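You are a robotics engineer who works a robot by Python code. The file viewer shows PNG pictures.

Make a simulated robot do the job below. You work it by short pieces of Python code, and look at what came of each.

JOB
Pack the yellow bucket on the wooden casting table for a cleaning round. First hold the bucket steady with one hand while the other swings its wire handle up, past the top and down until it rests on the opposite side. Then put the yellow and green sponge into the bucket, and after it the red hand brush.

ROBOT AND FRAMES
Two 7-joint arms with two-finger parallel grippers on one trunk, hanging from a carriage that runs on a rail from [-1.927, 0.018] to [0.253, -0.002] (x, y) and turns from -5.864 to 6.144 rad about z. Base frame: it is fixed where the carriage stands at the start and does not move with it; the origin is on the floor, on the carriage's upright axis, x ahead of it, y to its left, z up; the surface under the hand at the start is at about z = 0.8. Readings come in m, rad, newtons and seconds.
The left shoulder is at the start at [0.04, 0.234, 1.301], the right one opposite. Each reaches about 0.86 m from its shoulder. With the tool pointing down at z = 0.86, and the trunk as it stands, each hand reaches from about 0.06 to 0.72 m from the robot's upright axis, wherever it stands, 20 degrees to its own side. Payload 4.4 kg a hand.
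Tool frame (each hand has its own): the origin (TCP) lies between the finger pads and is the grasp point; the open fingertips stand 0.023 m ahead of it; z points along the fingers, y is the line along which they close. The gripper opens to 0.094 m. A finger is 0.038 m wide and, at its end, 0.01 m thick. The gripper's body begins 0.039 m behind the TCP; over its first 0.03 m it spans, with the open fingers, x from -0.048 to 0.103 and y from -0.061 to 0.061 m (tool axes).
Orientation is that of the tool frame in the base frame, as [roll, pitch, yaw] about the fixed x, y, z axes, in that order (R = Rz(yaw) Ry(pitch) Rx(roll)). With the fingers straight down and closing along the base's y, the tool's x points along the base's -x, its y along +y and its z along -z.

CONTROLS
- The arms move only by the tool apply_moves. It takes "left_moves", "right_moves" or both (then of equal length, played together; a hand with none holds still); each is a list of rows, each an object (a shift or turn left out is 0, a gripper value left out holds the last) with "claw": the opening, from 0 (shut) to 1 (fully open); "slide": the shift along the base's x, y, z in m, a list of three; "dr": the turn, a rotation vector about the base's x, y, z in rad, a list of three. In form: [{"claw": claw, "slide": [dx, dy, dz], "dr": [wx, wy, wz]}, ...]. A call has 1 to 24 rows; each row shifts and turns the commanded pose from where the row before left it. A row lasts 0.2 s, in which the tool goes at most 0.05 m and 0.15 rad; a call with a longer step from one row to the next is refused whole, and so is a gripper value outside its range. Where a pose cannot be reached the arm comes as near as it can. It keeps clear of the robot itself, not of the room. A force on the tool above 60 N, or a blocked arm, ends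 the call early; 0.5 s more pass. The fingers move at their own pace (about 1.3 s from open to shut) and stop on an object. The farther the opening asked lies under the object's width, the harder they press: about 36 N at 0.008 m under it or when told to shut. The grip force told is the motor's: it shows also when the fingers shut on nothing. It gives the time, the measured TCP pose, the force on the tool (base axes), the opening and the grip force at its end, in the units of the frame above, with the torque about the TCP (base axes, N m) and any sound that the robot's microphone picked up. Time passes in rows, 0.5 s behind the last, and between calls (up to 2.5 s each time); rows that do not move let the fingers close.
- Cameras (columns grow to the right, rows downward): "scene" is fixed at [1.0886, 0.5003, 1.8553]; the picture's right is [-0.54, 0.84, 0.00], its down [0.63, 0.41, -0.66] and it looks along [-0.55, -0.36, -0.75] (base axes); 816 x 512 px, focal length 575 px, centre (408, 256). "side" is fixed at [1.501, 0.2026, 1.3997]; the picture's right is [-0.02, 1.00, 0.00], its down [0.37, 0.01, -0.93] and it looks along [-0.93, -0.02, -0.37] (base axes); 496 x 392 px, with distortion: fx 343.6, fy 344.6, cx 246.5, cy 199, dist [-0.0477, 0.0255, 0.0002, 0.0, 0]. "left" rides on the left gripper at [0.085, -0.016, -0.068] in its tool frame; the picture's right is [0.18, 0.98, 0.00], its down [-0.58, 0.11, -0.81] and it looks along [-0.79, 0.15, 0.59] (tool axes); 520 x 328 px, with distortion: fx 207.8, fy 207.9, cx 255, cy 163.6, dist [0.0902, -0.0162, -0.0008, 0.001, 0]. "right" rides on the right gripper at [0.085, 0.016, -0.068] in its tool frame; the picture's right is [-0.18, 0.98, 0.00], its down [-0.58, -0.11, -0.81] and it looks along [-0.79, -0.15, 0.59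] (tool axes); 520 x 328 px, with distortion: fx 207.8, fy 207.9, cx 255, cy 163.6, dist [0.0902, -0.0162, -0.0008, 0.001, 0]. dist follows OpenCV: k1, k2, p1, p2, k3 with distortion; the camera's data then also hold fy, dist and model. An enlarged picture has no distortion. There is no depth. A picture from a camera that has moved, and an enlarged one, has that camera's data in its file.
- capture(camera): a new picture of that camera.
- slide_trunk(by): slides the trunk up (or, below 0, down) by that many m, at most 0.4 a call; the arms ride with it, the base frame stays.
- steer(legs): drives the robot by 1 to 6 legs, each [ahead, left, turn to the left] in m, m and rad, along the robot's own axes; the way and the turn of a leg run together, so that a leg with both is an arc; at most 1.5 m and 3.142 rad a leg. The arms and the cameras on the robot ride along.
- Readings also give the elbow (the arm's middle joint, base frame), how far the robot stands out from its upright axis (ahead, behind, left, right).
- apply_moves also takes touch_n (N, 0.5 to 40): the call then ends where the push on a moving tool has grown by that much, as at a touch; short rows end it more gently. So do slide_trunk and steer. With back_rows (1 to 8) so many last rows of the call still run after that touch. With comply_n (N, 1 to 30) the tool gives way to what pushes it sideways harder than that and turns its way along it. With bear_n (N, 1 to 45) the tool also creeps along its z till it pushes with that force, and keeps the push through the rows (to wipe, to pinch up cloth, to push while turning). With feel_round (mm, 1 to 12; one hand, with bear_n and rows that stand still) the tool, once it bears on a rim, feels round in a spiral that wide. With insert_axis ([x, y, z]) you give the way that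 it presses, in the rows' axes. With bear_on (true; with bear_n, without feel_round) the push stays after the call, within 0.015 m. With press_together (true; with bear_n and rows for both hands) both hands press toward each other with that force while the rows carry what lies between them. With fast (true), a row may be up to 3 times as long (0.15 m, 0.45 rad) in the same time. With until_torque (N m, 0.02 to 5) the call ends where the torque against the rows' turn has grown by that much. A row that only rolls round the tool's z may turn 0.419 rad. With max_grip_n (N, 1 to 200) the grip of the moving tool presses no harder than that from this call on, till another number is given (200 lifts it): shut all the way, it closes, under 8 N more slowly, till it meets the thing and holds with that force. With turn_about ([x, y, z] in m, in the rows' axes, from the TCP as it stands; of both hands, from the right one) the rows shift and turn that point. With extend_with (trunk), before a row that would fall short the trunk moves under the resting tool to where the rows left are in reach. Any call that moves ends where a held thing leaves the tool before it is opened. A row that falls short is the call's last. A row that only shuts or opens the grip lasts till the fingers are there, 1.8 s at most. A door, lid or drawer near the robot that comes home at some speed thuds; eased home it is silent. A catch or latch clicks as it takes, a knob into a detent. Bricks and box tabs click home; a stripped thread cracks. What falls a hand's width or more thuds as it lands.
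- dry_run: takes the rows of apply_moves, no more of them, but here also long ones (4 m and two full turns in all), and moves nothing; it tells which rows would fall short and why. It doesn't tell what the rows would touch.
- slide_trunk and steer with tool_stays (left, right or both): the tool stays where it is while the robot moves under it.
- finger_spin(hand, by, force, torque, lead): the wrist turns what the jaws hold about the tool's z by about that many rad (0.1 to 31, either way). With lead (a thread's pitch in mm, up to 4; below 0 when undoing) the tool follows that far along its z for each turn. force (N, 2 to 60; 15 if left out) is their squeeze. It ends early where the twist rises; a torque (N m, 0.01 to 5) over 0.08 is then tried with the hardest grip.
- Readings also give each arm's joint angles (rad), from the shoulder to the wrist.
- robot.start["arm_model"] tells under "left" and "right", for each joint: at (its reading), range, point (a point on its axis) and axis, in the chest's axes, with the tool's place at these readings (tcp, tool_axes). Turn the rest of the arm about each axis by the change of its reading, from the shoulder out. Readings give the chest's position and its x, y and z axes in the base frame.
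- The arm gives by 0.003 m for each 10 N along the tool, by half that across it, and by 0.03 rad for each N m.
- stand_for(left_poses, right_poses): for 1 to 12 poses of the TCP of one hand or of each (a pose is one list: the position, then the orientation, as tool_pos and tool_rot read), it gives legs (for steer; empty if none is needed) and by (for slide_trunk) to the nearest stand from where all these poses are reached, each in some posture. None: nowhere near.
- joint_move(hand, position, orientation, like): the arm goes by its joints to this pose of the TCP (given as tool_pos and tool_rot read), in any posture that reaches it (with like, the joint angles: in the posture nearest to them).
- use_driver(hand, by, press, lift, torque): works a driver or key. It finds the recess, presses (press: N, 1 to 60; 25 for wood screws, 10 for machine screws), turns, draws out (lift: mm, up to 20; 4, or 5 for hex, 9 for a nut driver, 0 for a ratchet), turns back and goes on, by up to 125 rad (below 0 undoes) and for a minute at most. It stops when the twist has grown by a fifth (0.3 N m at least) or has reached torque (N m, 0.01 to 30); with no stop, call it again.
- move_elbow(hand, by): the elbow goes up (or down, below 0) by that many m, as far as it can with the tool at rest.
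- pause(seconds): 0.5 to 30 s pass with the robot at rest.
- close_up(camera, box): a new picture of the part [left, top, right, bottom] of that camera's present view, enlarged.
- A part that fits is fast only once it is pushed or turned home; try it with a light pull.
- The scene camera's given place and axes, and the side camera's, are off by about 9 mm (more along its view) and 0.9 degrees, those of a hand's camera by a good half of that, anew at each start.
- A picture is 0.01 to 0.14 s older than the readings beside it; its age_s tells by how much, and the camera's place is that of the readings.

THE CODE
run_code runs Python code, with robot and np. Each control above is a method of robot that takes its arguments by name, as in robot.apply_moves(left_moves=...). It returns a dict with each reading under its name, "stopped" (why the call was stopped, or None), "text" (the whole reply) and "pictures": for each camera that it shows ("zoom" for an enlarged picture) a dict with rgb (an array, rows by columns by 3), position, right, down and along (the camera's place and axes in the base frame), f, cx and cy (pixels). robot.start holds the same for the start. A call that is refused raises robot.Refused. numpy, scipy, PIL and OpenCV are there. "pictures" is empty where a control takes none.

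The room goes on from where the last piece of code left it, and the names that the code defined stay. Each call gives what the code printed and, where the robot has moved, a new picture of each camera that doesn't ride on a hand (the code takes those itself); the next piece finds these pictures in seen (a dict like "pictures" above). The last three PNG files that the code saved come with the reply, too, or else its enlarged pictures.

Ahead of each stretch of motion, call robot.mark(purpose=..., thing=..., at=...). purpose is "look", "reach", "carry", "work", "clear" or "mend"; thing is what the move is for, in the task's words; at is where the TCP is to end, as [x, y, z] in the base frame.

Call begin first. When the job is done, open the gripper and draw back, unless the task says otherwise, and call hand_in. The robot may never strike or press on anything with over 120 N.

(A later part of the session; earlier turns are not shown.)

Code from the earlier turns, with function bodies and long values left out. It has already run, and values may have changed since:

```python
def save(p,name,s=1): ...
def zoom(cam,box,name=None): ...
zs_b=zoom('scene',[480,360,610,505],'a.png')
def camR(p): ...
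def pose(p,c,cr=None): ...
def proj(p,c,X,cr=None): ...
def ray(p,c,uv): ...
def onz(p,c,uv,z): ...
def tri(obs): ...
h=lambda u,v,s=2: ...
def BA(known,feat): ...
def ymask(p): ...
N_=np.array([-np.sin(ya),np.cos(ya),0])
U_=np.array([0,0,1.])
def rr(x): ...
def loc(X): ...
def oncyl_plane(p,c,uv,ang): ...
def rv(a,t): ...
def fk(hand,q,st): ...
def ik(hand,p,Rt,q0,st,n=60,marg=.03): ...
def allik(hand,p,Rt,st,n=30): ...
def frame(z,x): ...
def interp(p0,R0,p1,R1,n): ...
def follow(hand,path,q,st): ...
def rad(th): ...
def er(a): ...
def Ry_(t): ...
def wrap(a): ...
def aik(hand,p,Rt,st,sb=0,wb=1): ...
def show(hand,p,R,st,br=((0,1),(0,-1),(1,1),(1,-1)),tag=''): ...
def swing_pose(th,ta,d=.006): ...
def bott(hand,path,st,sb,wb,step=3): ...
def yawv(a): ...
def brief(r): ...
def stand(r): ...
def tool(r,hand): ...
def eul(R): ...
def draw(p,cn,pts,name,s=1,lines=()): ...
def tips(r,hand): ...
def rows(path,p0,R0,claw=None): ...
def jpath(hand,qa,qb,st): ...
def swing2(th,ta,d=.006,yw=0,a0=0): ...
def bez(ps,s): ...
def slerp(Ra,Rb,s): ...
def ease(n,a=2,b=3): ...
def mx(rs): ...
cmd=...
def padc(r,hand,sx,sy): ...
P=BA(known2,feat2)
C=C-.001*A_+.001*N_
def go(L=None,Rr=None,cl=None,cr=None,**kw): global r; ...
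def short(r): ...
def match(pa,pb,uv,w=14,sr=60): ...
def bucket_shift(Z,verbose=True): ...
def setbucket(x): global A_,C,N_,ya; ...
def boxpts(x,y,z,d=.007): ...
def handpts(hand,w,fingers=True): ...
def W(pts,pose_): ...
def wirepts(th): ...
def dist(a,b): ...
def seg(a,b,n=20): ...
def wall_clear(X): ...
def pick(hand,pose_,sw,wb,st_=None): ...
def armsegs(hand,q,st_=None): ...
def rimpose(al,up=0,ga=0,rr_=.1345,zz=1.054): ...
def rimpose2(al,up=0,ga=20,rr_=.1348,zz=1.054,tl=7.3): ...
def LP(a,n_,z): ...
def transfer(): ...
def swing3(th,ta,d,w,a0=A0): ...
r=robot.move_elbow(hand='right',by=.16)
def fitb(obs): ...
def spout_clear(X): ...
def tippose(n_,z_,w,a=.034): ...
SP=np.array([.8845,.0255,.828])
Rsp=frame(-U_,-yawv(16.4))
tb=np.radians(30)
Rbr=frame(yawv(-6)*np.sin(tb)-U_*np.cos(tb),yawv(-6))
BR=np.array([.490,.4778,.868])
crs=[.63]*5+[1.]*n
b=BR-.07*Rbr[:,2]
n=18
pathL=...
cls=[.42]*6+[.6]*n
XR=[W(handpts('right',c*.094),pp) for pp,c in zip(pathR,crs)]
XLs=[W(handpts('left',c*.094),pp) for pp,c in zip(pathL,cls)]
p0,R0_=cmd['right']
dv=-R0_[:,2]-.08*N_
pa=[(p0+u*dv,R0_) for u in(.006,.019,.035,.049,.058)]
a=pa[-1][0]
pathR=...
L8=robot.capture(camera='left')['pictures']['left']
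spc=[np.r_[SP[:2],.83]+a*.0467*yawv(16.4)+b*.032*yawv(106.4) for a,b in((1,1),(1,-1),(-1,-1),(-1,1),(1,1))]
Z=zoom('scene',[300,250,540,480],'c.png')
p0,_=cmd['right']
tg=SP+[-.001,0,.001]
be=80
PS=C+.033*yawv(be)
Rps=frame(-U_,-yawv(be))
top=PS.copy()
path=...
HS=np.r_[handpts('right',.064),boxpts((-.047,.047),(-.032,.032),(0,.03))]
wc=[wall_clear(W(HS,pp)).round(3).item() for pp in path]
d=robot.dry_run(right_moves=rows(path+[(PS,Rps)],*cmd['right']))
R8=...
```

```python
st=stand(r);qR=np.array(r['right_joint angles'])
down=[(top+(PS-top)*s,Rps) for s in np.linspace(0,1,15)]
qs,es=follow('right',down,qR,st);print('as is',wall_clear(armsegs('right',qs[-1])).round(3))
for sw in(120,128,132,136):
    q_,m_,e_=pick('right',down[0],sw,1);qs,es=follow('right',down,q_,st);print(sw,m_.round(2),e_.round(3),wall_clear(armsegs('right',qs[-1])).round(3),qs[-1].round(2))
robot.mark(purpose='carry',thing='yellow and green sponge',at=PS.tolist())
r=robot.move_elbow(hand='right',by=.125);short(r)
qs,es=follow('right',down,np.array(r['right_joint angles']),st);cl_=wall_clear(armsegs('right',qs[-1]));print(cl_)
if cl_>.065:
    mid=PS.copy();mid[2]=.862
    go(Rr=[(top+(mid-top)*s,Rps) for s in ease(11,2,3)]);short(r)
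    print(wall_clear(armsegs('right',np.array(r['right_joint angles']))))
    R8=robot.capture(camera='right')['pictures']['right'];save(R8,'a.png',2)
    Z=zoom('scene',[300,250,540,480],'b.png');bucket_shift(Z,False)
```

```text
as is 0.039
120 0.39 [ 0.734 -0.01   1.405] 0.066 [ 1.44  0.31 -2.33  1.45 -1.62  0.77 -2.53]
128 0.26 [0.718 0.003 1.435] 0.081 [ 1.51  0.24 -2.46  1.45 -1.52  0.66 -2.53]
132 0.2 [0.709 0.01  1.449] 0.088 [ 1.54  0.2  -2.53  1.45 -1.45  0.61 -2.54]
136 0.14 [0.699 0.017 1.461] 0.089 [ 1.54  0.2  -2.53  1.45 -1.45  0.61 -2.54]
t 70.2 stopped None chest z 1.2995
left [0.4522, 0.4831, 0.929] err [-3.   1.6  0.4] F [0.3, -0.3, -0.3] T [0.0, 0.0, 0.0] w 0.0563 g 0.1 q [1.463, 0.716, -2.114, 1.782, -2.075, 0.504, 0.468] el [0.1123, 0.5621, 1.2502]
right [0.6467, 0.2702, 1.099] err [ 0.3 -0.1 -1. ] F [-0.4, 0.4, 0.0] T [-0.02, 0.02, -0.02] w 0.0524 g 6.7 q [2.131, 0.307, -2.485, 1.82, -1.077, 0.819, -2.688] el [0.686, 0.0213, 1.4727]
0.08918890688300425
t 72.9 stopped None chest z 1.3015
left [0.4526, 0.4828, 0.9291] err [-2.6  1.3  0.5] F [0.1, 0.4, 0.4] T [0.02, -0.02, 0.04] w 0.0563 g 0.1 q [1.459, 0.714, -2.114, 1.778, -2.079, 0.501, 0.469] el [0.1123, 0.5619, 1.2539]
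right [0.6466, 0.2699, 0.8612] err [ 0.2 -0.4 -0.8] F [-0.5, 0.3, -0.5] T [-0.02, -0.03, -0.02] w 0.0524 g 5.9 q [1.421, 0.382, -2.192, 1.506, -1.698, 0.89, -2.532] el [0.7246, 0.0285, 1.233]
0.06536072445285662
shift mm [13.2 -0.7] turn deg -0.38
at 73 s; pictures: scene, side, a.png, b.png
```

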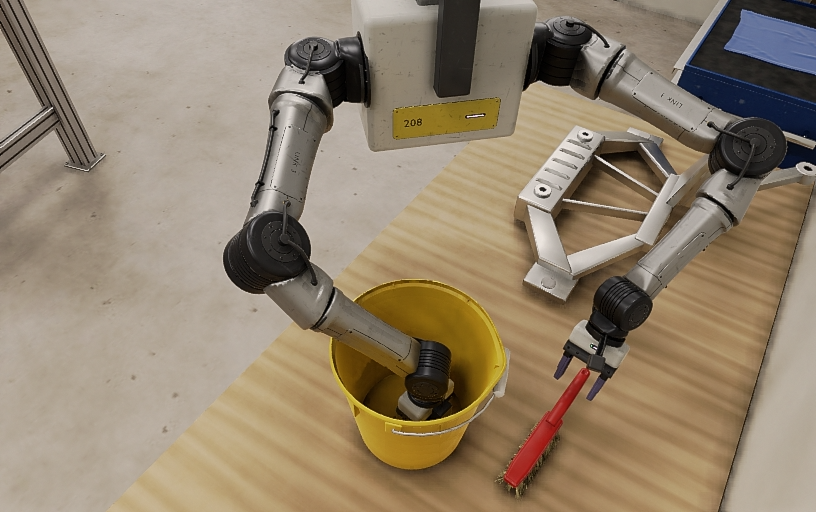

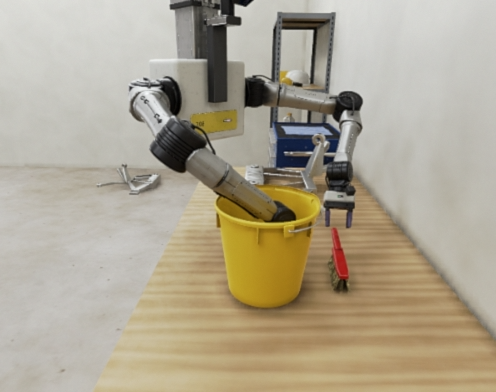

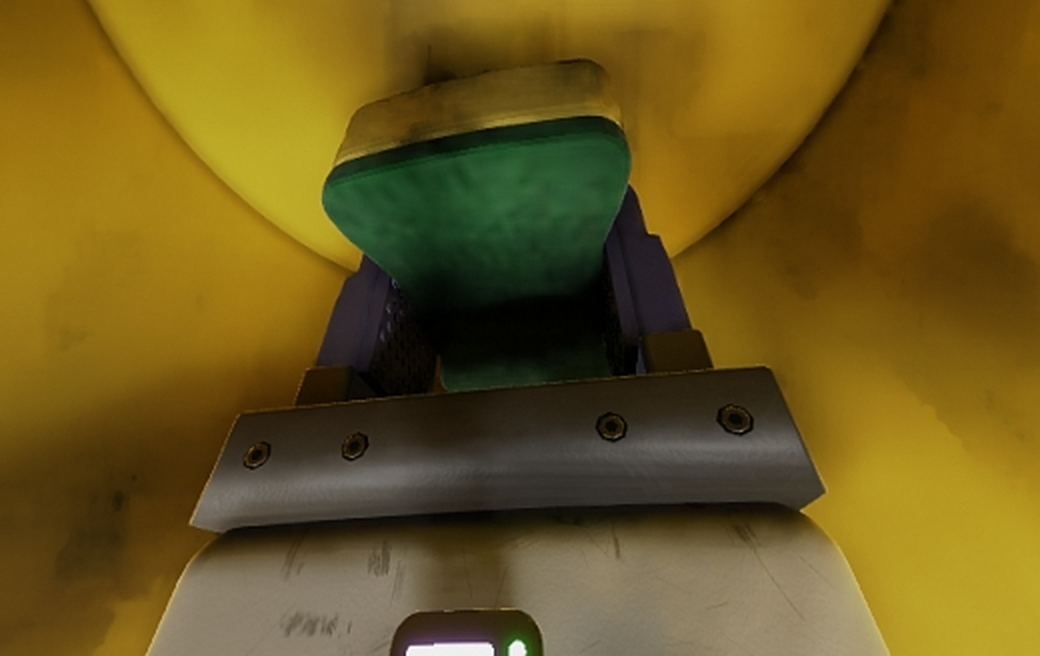

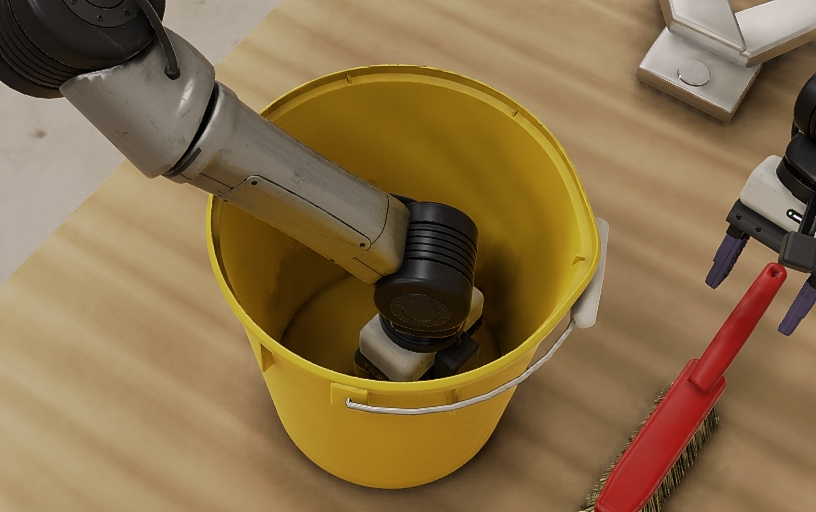

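```python
for zf in(.802,.806,.81,.814):
    Q=np.array([onz(R8,'right',h(*u),zf) for u in[(152,98),(250,207),(340,266),(700,245),(800,147),(878,20)]]+[onz(Z,'scene',u,zf) for u in[(283,336),(300,307)]])
    print(zf,np.linalg.norm(Q[:,:2]-C[:2],axis=1).round(4))
for sw in(108,112,116,120,124):
    for zz in(.862,.838):
        pp=PS.copy();pp[2]=zz;q_,m_,e_=pick('right',(pp,Rps),sw,1);print(sw,zz,q_[2].round(2),e_.round(3),wall_clear(armsegs('right',q_)).round(3))
zd=zoom('side',[170,140,310,240]);save(zd,'c.png',2)
```

```text
0.802 [0.1    0.1027 0.1035 0.1086 0.1052 0.1029 0.1007 0.1027]
0.806 [0.0967 0.0986 0.0989 0.1044 0.1019 0.1002 0.0998 0.1012]
0.81 [0.0934 0.0946 0.0944 0.1003 0.0986 0.0975 0.0989 0.0997]
0.814 [0.0901 0.0906 0.0899 0.0962 0.0953 0.0949 0.0981 0.0982]
108 0.862 -2.04 [0.728 0.011 1.204] 0.052
108 0.838 -2.04 [0.722 0.014 1.188] 0.037
112 0.862 -2.11 [0.728 0.019 1.216] 0.059
112 0.838 -2.11 [0.721 0.023 1.2  ] 0.045
116 0.862 -2.18 [0.726 0.028 1.228] 0.066
116 0.838 -2.18 [0.72  0.032 1.211] 0.052
120 0.862 -2.25 [0.723 0.038 1.24 ] 0.073
120 0.838 -2.25 [0.718 0.042 1.222] 0.059
124 0.862 -2.31 [0.72  0.048 1.251] 0.079
124 0.838 -2.32 [0.714 0.051 1.232] 0.066
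at 73 s; pictures: c.png
```

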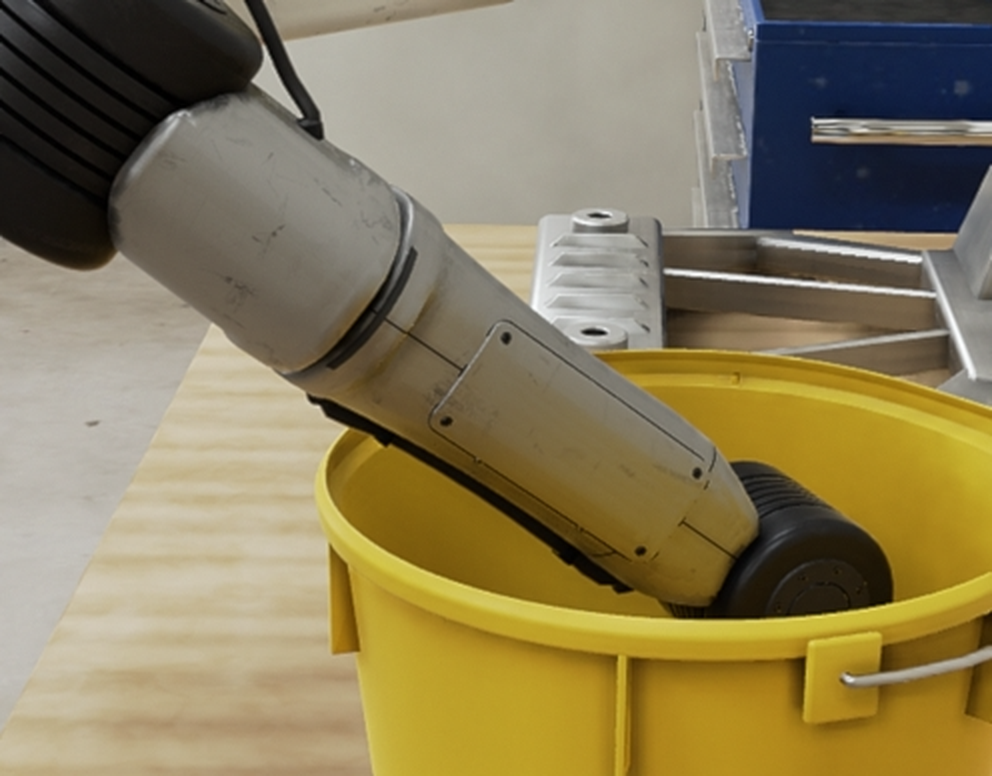

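```python
r=robot.move_elbow(hand='right',by=.04);print(r['right_elbow'],r['stopped'])
p0,_=cmd['right'];PS[2]=.838
go(Rr=[(p0+(PS-p0)*s,Rps) for s in ease(4,1,2)]);short(r)
print(wall_clear(armsegs('right',np.array(r['right_joint angles']))))
if r['stopped'] is None:
    robot.mark(purpose='clear',thing='yellow and green sponge',at=[.70,-.02,1.17])
    go(Rr=[cmd['right']],cr=.87);short(r)
R8=robot.capture(camera='right')['pictures']['right'];save(R8,'a.png',2)
Z=zoom('scene',[300,250,540,480],'b.png');bucket_shift(Z,False)
```

```text
[0.7153, 0.0626, 1.2642] None
t 75.0 stopped None chest z 1.3018
left [0.4525, 0.483, 0.9292] err [-2.7  1.5  0.6] F [-0.8, -0.2, 0.1] T [0.03, 0.02, 0.03] w 0.0563 g 0.0 q [1.459, 0.714, -2.114, 1.778, -2.079, 0.501, 0.469] el [0.1115, 0.5616, 1.2539]
right [0.6471, 0.2705, 0.8369] err [ 0.7  0.2 -1.1] F [-0.4, 0.5, 0.2] T [-0.02, 0.02, 0.0] w 0.0524 g 6.2 q [1.431, 0.319, -2.302, 1.449, -1.639, 0.787, -2.538] el [0.7132, 0.0477, 1.2292]
0.06344225059798864
t 75.9 stopped None chest z 1.3018
left [0.4525, 0.4828, 0.9291] err [-2.7  1.3  0.5] F [0.4, 0.5, -0.8] T [0.0, 0.0, -0.01] w 0.0563 g 0.1 q [1.459, 0.714, -2.114, 1.778, -2.079, 0.501, 0.469] el [0.1115, 0.5616, 1.2539]
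right [0.647, 0.2705, 0.8369] err [ 0.6  0.2 -1.1] F [-0.6, 0.1, -0.5] T [0.04, 0.0, 0.01] w 0.0817 g 0.0 q [1.431, 0.318, -2.304, 1.449, -1.639, 0.785, -2.538] el [0.7132, 0.0477, 1.2292]
   left_mean force : [0.11, -0.09, -0.11]
   right_mean force : [-0.1, 0.02, 0.02]
shift mm [13.1 -0.6] turn deg -0.56
at 76 s; pictures: scene, side, a.png, b.png
```

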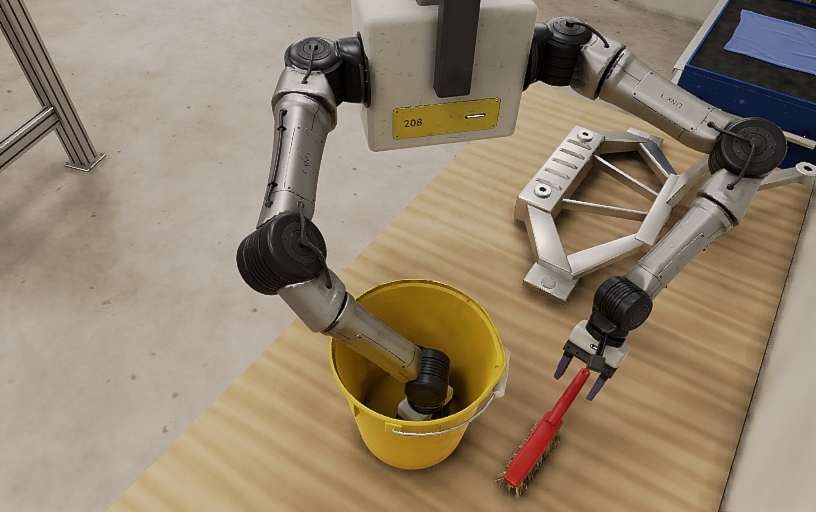

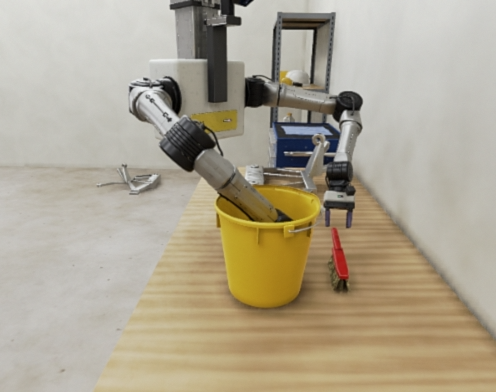

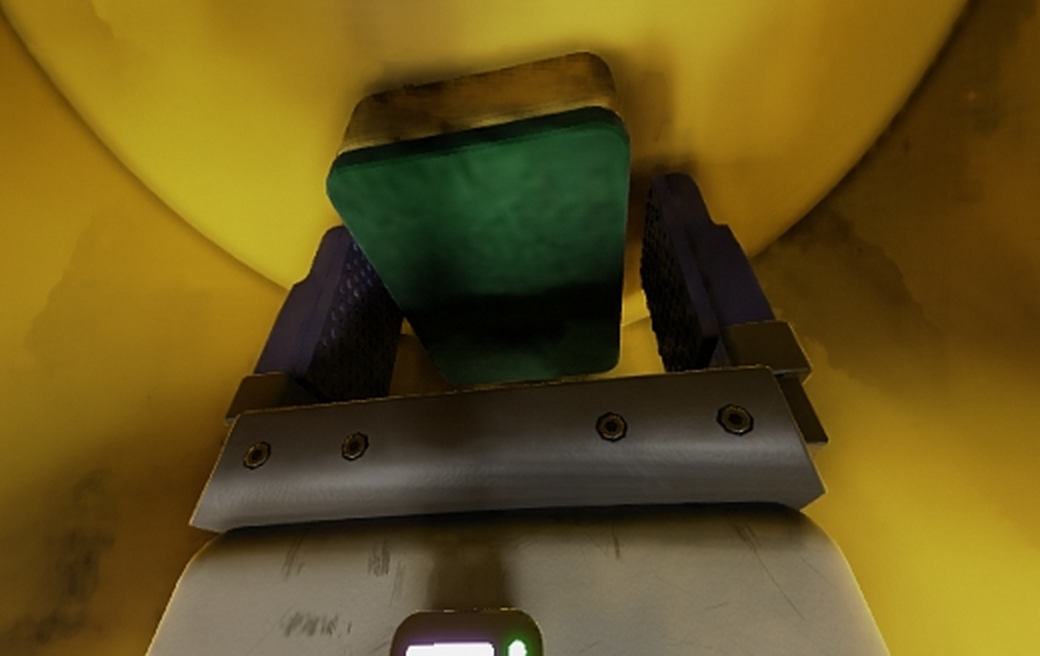

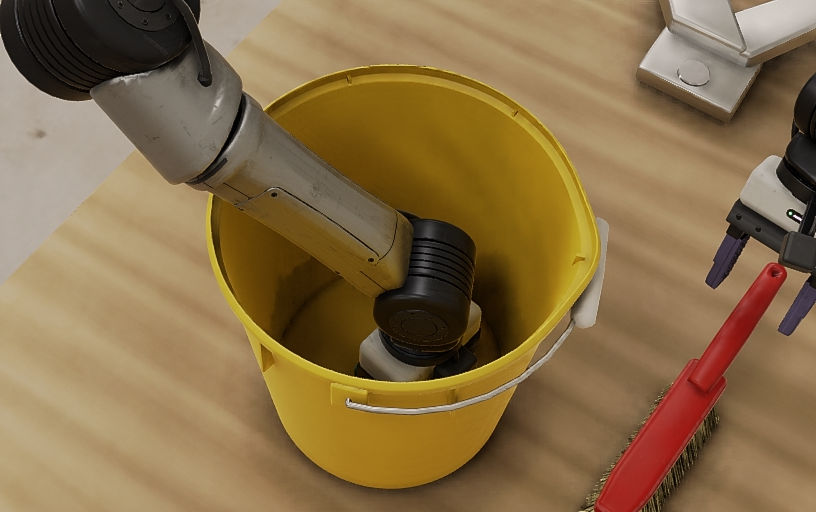

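```python
p0,_=cmd['right'];e=np.array([.74,-.01,1.17])
a=p0.copy();a[2]=1.06
path=[(p0+(a-p0)*s,Rps) for s in ease(8,3,0)]+[(bez([a,a+[0,0,.11],e+[-.03,.1,0],e],s),slerp(Rps,frame(-U_,-yawv(45)),s*s)) for s in ease(11,0,3)]
HRo=handpts('right',.082);wc=[wall_clear(W(HRo,pp)).round(3).item() for pp in path];print(wc,mx(rows(path,*cmd['right'])))
d=robot.dry_run(right_moves=rows(path,*cmd['right']));print(d['text'])
assert d['text'].startswith('every row') and min(wc)>.02
robot.mark(purpose='clear',thing='yellow and green sponge',at=e.tolist())
go(Rr=path,cr=[.87]*9+[1.]*10);short(r)
p0,_=cmd['left'];tg=BR+[.003,-.0008,0]
path=[(p0+(tg-p0)*s,Rbr) for s in ease(6,1,2)];path+=[path[-1]]*2
robot.mark(purpose='reach',thing='red hand brush',at=tg.tolist())
go(L=path,cl=[.6,.55,.5,.45,.45,.45,0,0],max_grip_n=35);short(r)
L9=robot.capture(camera='left')['pictures']['left'];save(L9,'a.png',2)
Z=zoom('scene',[300,250,540,480]);bucket_shift(Z,False)
zz=zoom('scene',[480,330,640,505],'b.png')
```

```text
[0.028, 0.03, 0.033, 0.037, 0.041, 0.045, 0.048, 0.054, 0.06, 0.066, 0.068, 0.063, 0.068, 0.075, 0.078, 0.081, 0.092, 0.101, 0.107] (np.float64(0.0416), np.float64(0.102))
every row is in reach
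t 80.1 stopped None chest z 1.3008
left [0.4524, 0.4828, 0.9291] err [-2.8  1.3  0.5] F [-0.1, -0.4, 0.7] T [0.02, -0.02, 0.02] w 0.0563 g 0.1 q [1.463, 0.714, -2.114, 1.78, -2.077, 0.503, 0.469] el [0.1115, 0.5595, 1.2516]
right [0.7409, -0.0118, 1.1706] err [ 0.9 -1.8  0.6] F [-0.3, -0.5, -0.1] T [0.01, 0.0, 0.01] w 0.0937 g 0.0 q [2.126, 1.414, -2.072, 2.225, -1.478, 1.553, -2.347] el [0.7105, -0.3375, 1.331]
t 82.8 stopped None chest z 1.3018
left [0.4928, 0.4781, 0.8689] err [-0.2  1.1  0.9] F [0.5, 0.2, 0.2] T [0.0, -0.01, 0.0] w 0.0358 g 35.8 q [1.339, 0.564, -2.103, 1.557, -2.091, 0.424, 0.463] el [0.1583, 0.5432, 1.2095]
right [0.742, -0.0106, 1.1716] err [ 2.  -0.6  1.6] F [0.1, 0.0, -0.1] T [0.01, -0.01, -0.02] w 0.0937 g 0.1 q [2.124, 1.41, -2.072, 2.224, -1.48, 1.552, -2.349] el [0.7137, -0.336, 1.3348]
   left_mean force : [-0.01, -0.31, 0.28]
   right_mean force : [0.43, -0.04, 0.26]
shift mm [13.1 -0.7] turn deg -0.6
at 83 s; pictures: scene, side, a.png, b.png
```

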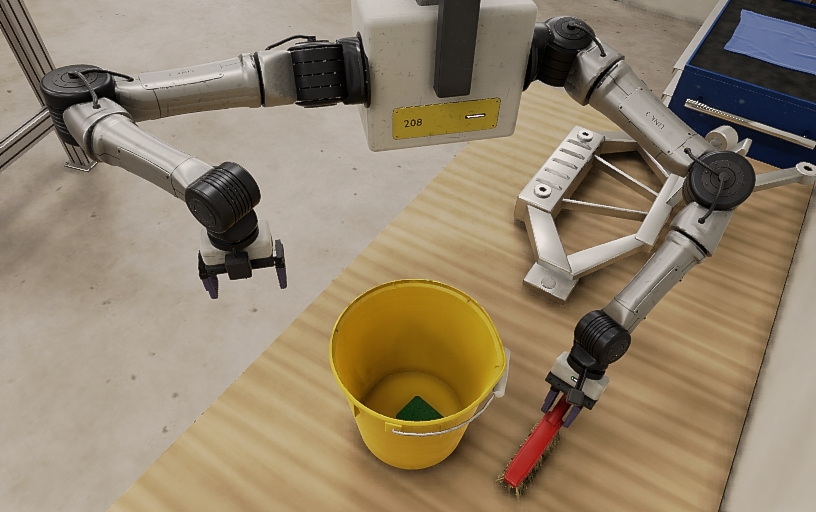

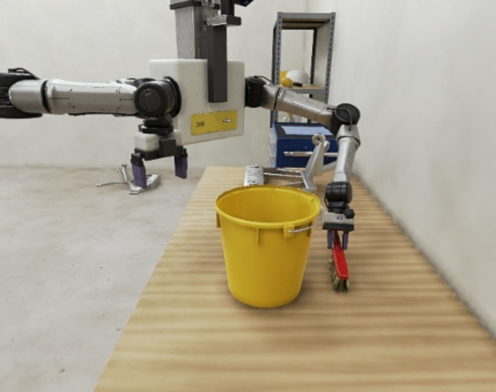

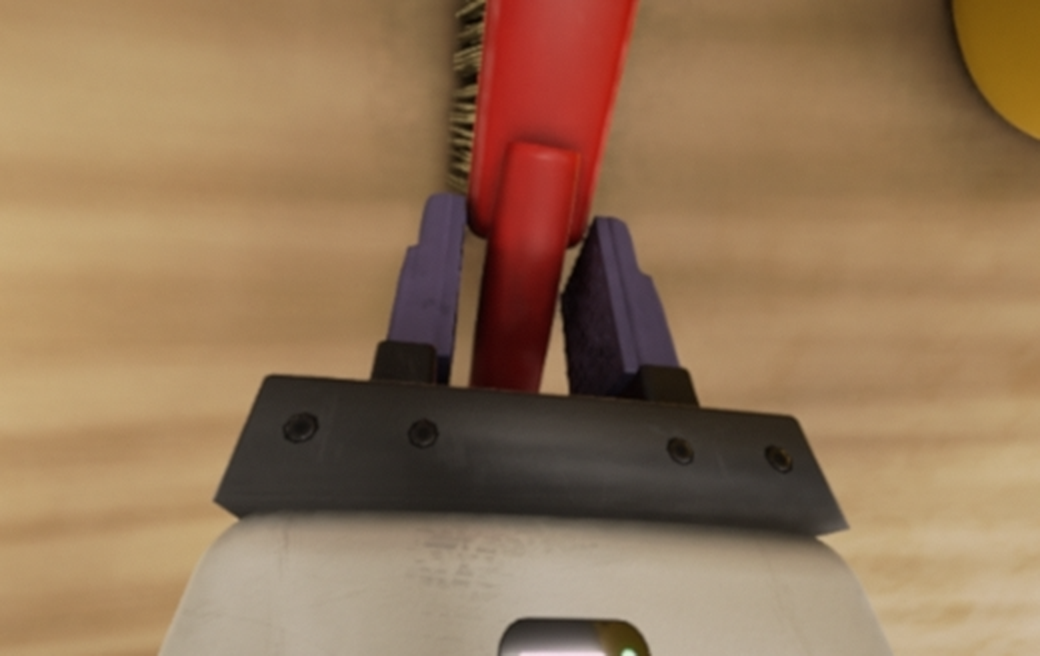

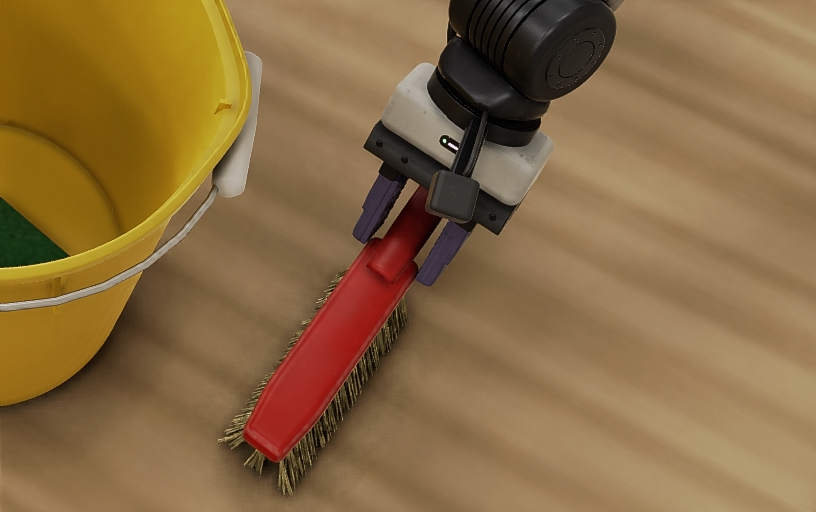

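```python
p0,_=cmd['left'];tg=p0-.014*yawv(-6)+[0,-.0005,-.001]
robot.mark(purpose='mend',thing='red hand brush',at=tg.tolist())
path=[(p0,Rbr)]+[(p0+(tg-p0)*s,Rbr) for s in(.5,.9,1,1,1)]
go(L=path,cl=[.48]*4+[0,0],max_grip_n=35);short(r)
L9=robot.capture(camera='left')['pictures']['left'];save(L9,'a.png',2)
zz=zoom('scene',[480,330,640,505],'b.png');zd=zoom('side',[305,205,375,300]);save(zd,'c.png',2)
```

```text
t 85.4 stopped None chest z 1.3018
left [0.4792, 0.4789, 0.8671] err [0.1 0.9 0.1] F [0.1, -0.5, 0.4] T [0.01, -0.02, 0.02] w 0.0216 g 36.4 q [1.328, 0.599, -2.094, 1.592, -2.129, 0.429, 0.476] el [0.1497, 0.542, 1.208]
right [0.7421, -0.0106, 1.1716] err [ 2.1 -0.6  1.6] F [-0.1, 0.2, 0.2] T [0.0, -0.01, -0.01] w 0.0937 g 0.0 q [2.124, 1.41, -2.072, 2.224, -1.48, 1.552, -2.349] el [0.7137, -0.336, 1.3348]
   left_mean force : [-0.11, 0.41, -0.08]
   right_mean force : [0.38, 0.06, -0.3]
at 85 s; pictures: scene, side, a.png, b.png, c.png
```

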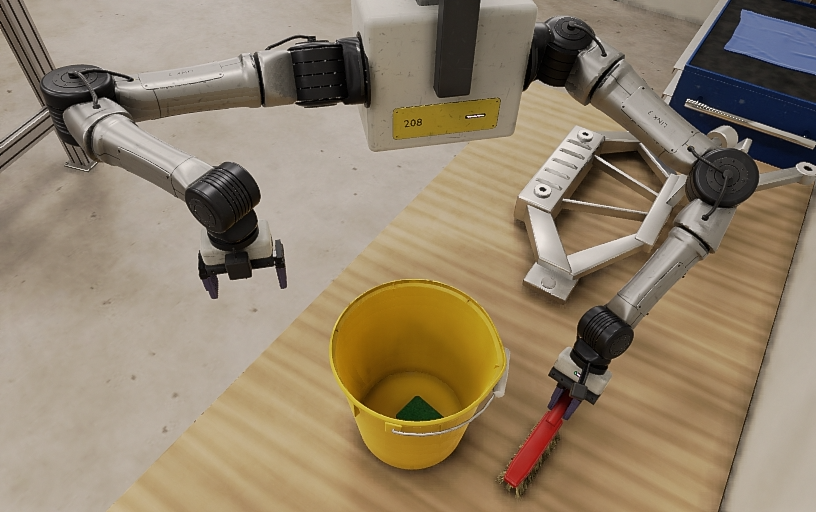

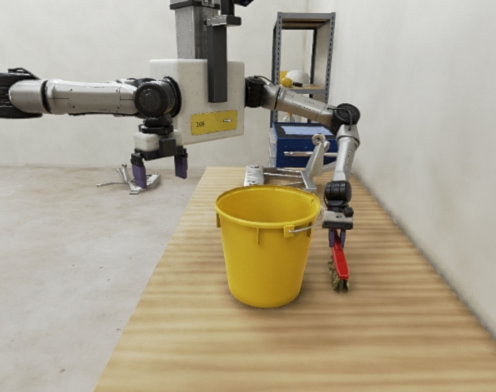

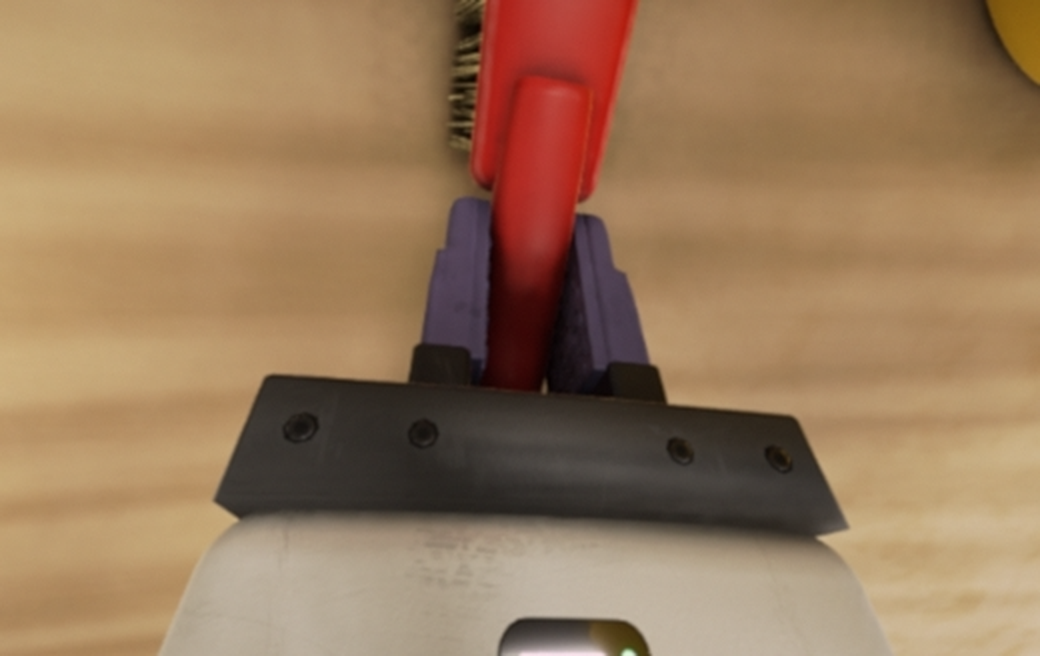

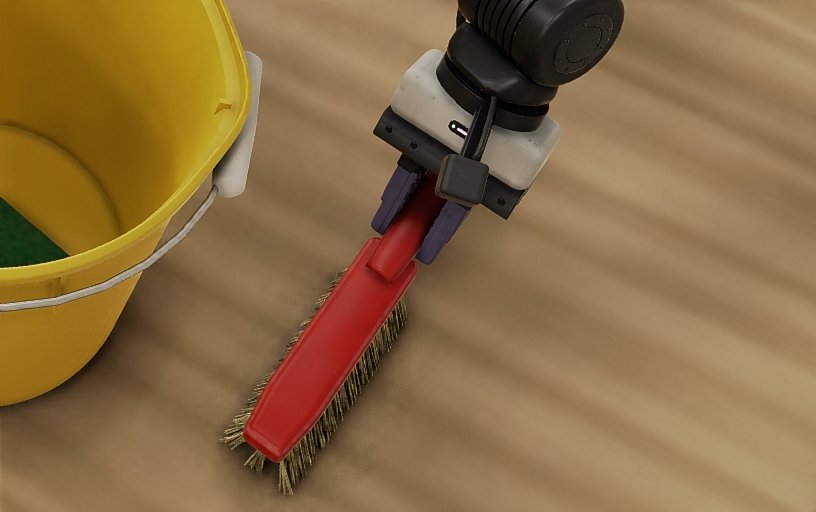

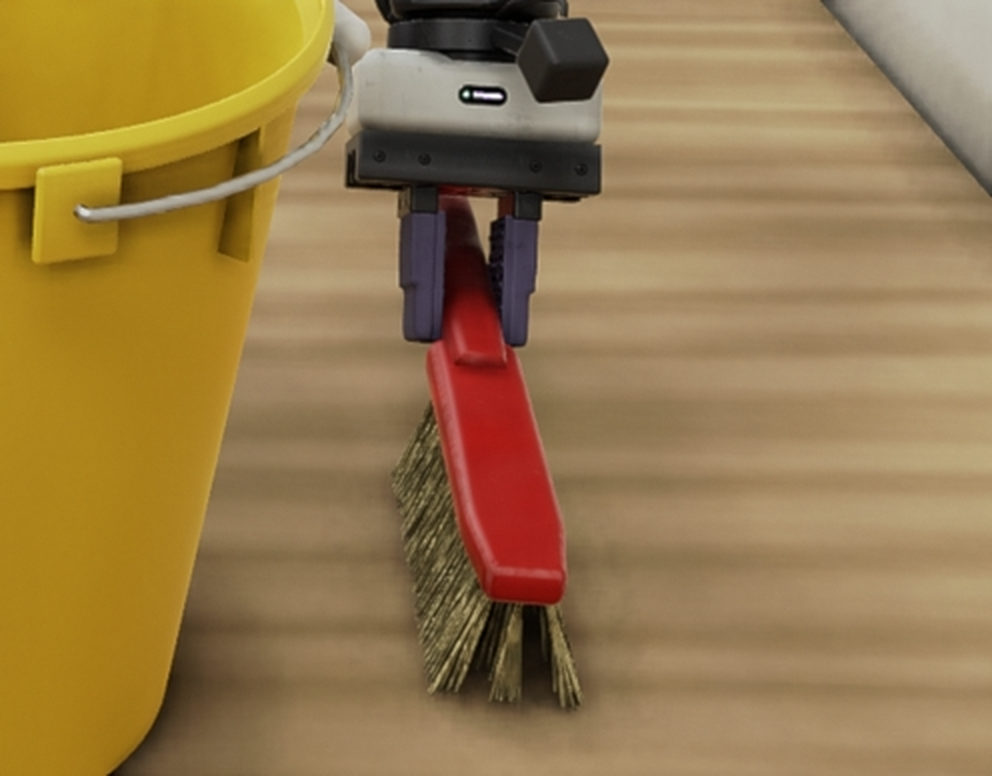

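```python
pL,RL=tool(r,'left');u_=yawv(-6);l_=yawv(84)
f=lambda X:np.array([(X-pL)@u_,(X-pL)@l_,X[2]]).round(4)
print('end',f(onz(zs_b,'scene',(557,29),.868)),'front',f(tri([(zz,'scene',(258,450)),(zd,'side',h(525,590))])))
print('bristles',[f(onz(zz,'scene',u,.802)) for u in[(219,440),(248,471),(287,496),(407,325)]],[f(onz(zd,'side',h(*u),.802)) for u in[(428,693),(507,702),(580,708),(393,473)]])
B=np.r_[boxpts((-.086,.05),(-.012,.012),(.857,.874),.006),boxpts((.038,.192),(-.018,.018),(.843,.860),.006),boxpts((.04,.196),(-.026,.026),(.801,.843),.006)]
Bw=np.r_[pL[:2],0]+B[:,:1]*u_+B[:,1:2]*l_+B[:,2:]*U_;BT=(Bw-cmd['left'][0])@Rbr
def bR(sig,yw): t=np.radians(30-sig);return frame(yawv(yw)*np.sin(t)-U_*np.cos(t),yawv(yw))
def inner_gap(X): return .1295-(1.054-np.minimum(X[:,2],1.06))*.12-np.linalg.norm((X-C)[:,:2],axis=1)
YB=-52;isH=B[:,0]<0
spX=W(boxpts((-.047,.047),(-.032,.032),(0,.03),.004),(PS,Rps))
for sig in(34,36,38,40,42,45,50):
    R=bR(sig,YB);zt=.806-(BT@R.T)[:,2].min()
    hs=np.arange(-.09,0,.0005)
    g=[inner_gap(W(BT,(np.r_[(C+h_*yawv(YB))[:2],zt],R))) for h_ in hs]
    hl=hs[np.argmax([x[isH].min()>0 for x in g])];hh=hs[np.argmax([x[~isH].min()<0 for x in g])]
    ps=(np.r_[(C+hl*yawv(YB))[:2],zt],R)
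    print(sig,'z',round(zt,4),'handle touches',round(hl,4),'head touches',round(hh,4),'top',W(BT,ps)[:,2].max().round(3),'hand',wall_clear(W(handpts('left',.05),ps)).round(3),'sponge',dist(spX,W(BT,ps)).round(3),'margin',aik('left',*ps,st,0,1)[1].max().round(2))
```

```text
end [-0.0918 -0.0011  0.868 ] front [ 1.943e-01 -2.000e-04  8.541e-01]
bristles [array([ 0.1835, -0.0265,  0.802 ]), array([ 0.188 , -0.0021,  0.802 ]), array([0.1855, 0.0246, 0.802 ]), array([0.0414, 0.0276, 0.802 ])] [array([ 0.1844, -0.0266,  0.802 ]), array([1.858e-01, 5.000e-04, 8.020e-01]), array([0.1856, 0.0255, 0.802 ]), array([ 0.0383, -0.0256,  0.802 ])]
34 z 0.9703 handle touches -0.0465 head touches -0.051 top 1.024 hand 0.033 sponge 0.002 margin 0.4
36 z 0.9746 handle touches -0.0485 head touches -0.047 top 1.031 hand 0.033 sponge 0.002 margin 0.39
38 z 0.9787 handle touches -0.051 head touches -0.043 top 1.037 hand 0.033 sponge 0.002 margin 0.38
40 z 0.9826 handle touches -0.0535 head touches -0.0385 top 1.043 hand 0.033 sponge 0.001 margin 0.37
42 z 0.9862 handle touches -0.056 head touches -0.034 top 1.049 hand 0.033 sponge 0.0 margin 0.36
45 z 0.9913 handle touches -0.0595 head touches -0.027 top 1.057 hand 0.029 sponge 0.0 margin 0.35
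50 z 0.9986 handle touches -0.066 head touches -0.09 top 1.069 hand 0.023 sponge 0.0 margin 0.32
at 85 s; pictures: none, as the robot has not moved
```

```python
B=np.r_[boxpts((-.090,.05),(-.010,.010),(.859,.873),.006),boxpts((.038,.194),(-.016,.016),(.844,.860),.006),boxpts((.04,.188),(-.026,.026),(.801,.843),.006)]
Bw=np.r_[pL[:2],0]+B[:,:1]*u_+B[:,1:2]*l_+B[:,2:]*U_;BT=(Bw-pL)@Rbr;isH=B[:,0]<0
def bpose(sig,dz,yb):
    R=bR(sig,yb);zt=.806-(BT@R.T)[:,2].min()+dz;hs=np.arange(-.09,0,.0005)
    g=[inner_gap(W(BT,(np.r_[(C+h_*yawv(yb))[:2],zt],R))).min() for h_ in hs];i=int(np.argmax(g))
    return (np.r_[(C+hs[i]*yawv(yb))[:2],zt],R),g[i]
for yb in(-30,-45,-60,-75):
    ps,g=bpose(40,0,yb);print(yb,ps[0].round(3),round(g,4),dist(spX,W(BT,ps)).round(3),aik('left',*ps,st,0,1)[1].max().round(2))
YB=-60
pin,_=bpose(45,.20,YB);p0,_=cmd['left']
path=[(bez([p0,p0+[0,0,.2],[.46,.49,1.30],pin[0]+[-.02,.03,.13],pin[0]],s),slerp(Rbr,pin[1],np.clip((s-.08)/.9,0,1)**1.3)) for s in ease(24,3,2)]
HB=np.r_[handpts('left',.022),BT]
print([spout_clear(W(HB,pp)).round(3).item() for pp in path],mx(rows(path,*cmd['left'])));print(min(dist(W(HB,pp),wirepts(183)) for pp in path),[W(BT,pp)[:,2].min().round(3).item() for pp in path[:5]])
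dn=[bpose(np.interp(z,[0,.06],[40,45]),z,YB)[0] for z in(.12,.06,.02,0)]
print(robot.dry_run(left_moves=rows(path[4:]+dn,*cmd['left']))['text'],dist(W(HB,pin),W(HRo,cmd['right'])))
```

```text
-30 [0.6   0.261 0.977] 0.0055 0.0 0.36
-45 [0.608 0.271 0.977] 0.0055 0.001 0.36
-60 [0.617 0.278 0.977] 0.0055 0.001 0.35
-75 [0.629 0.283 0.977] 0.0055 0.001 0.34
[0.082, 0.079, 0.076, 0.068, 0.059, 0.047, 0.034, 0.02, 0.007, 0.0, 0.009, 0.025, 0.038, 0.047, 0.057, 0.066, 0.073, 0.077, 0.077, 0.068, 0.049, 0.035, 0.031, 0.028] (np.float64(0.0377), np.float64(0.08))
0.00668754005825625 [0.81, 0.829, 0.857, 0.893, 0.926]
every row is in reach 0.1137982408172328
at 85 s; pictures: scene, side
```

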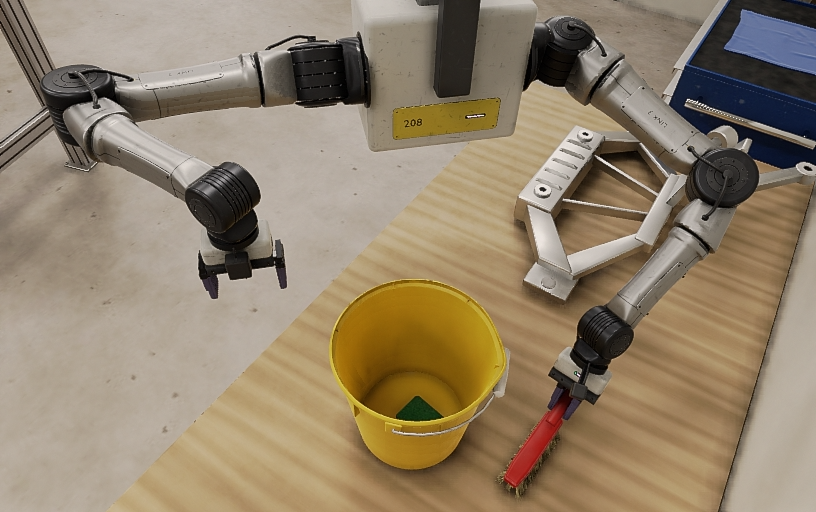

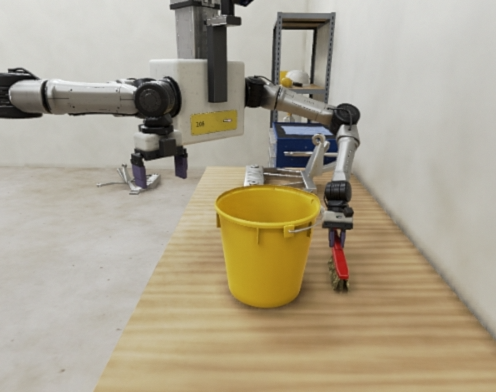

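```python
def pen(ps):
    q=(W(BT,ps)-PS)@Rps;return np.minimum(np.minimum(.047-abs(q[:,0]),.032-abs(q[:,1])),q[:,2]-.002).max()
for yb in(-30,-45,-60,-75,-90,-100):
    o=[]
    for sig in(38,40,43):
        ps,g=bpose(sig,0,yb);o.append((sig,round(g,4).item(),pen(ps).round(4).item(),pen((ps[0]+(g-.002)*yawv(yb),ps[1])).round(4).item()))
    print(yb,o)
def carry(yb):
    pin,_=bpose(45,.20,yb)
    return [(bez([p0,p0+[0,0,.2],[.47,.50,1.33],pin[0]+[-.02,.03,.13],pin[0]],s),slerp(Rbr,pin[1],np.clip((s-.3)/.68,0,1)**1.2)) for s in ease(24,3,2)]
for yb in(-60,-90):
    path=carry(yb)
    print([spout_clear(W(HB,pp)).round(3).item() for pp in path],mx(rows(path,*cmd['left'])),min(dist(W(HB,pp),wirepts(183)) for pp in path),min(dist(W(HB,pp),W(HRo,cmd['right'])) for pp in path))
```

```text
-30 [(38, 0.0021, 0.0034, 0.0034), (40, 0.0055, 0.0049, 0.0037), (43, 0.0108, 0.0064, 0.004)]
-45 [(38, 0.0021, 0.0034, 0.0034), (40, 0.0055, 0.004, 0.0023), (43, 0.0108, 0.0051, 0.0026)]
-60 [(38, 0.0021, 0.0021, 0.002), (40, 0.0055, 0.0023, 0.0023), (43, 0.0108, 0.0048, 0.0006)]
-75 [(38, 0.0021, -0.0004, -0.0004), (40, 0.0055, 0.0023, -0.0008), (43, 0.0108, 0.0038, -0.0001)]
-90 [(38, 0.0021, -0.0027, -0.0029), (40, 0.0055, -0.0017, -0.0019), (43, 0.0108, 0.0006, -0.0036)]
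-100 [(38, 0.0021, -0.0042, -0.0042), (40, 0.0055, -0.0032, -0.0057), (43, 0.0108, -0.0018, -0.0061)]
[0.082, 0.079, 0.076, 0.071, 0.065, 0.059, 0.051, 0.045, 0.034, 0.031, 0.041, 0.054, 0.064, 0.071, 0.073, 0.074, 0.075, 0.074, 0.072, 0.067, 0.049, 0.034, 0.031, 0.028] (np.float64(0.0389), np.float64(0.098)) 0.042261498211703954 0.1137982408172328
[0.082, 0.079, 0.076, 0.071, 0.065, 0.059, 0.051, 0.045, 0.032, 0.028, 0.042, 0.056, 0.068, 0.076, 0.081, 0.087, 0.089, 0.088, 0.082, 0.07, 0.049, 0.034, 0.03, 0.028] (np.float64(0.0389), np.float64(0.132)) 0.04139297799840438 0.1065812289962281
at 85 s; pictures: none, as the robot has not moved
```

```python
YB=-85;path=carry(YB)
dn=[bpose(np.interp(z,[0,.06],[40,45]),z,YB)[0] for z in(.12,.06,.02,0)]
d=robot.dry_run(left_moves=rows(path[4:]+dn,*cmd['left']));print(d['text'])
assert d['text'].startswith('every row')
robot.mark(purpose='carry',thing='red hand brush',at=dn[-1][0].tolist())
go(L=path);short(r)
pn=tool(r,'left');KP=np.array([[-.0918,0,.868],[.194,0,.854],[.185,-.026,.802],[.185,.026,.802],[.04,-.026,.802],[.04,.026,.802]])
KT=(np.r_[pL[:2],0]+KP[:,:1]*u_+KP[:,1:2]*l_+KP[:,2:]*U_-pL)@RL
zd=zoom('side',[200,110,340,240]);draw(zd,'side',W(KT,pn),'a.png',2)
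Z=zoom('scene',[300,250,540,480]);draw(Z,'scene',W(KT,pn),'b.png');bucket_shift(Z,False)
L9=robot.capture(camera='left')['pictures']['left'];save(L9,'c.png',2)
```

```text
every row is in reach
t 90.7 stopped None chest z 1.3001
left [0.6365, 0.2716, 1.1871] err [-1.3  0.9  1.4] F [-0.1, -0.1, -2.4] T [0.12, 0.03, 0.0] w 0.0216 g 36.5 q [1.93, -0.133, -1.904, 1.377, -1.337, 1.461, -0.846] el [0.3617, 0.3814, 1.4188]
right [0.7419, -0.0106, 1.1715] err [ 1.9 -0.6  1.5] F [0.1, 0.6, -0.5] T [-0.03, -0.03, -0.03] w 0.0937 g 0.1 q [2.204, 1.403, -2.159, 2.224, -1.471, 1.536, -2.351] el [0.7127, -0.3366, 1.3399]
shift mm [17.5 -2.6] turn deg 1.52
at 91 s; pictures: scene, side, a.png, b.png, c.png
```

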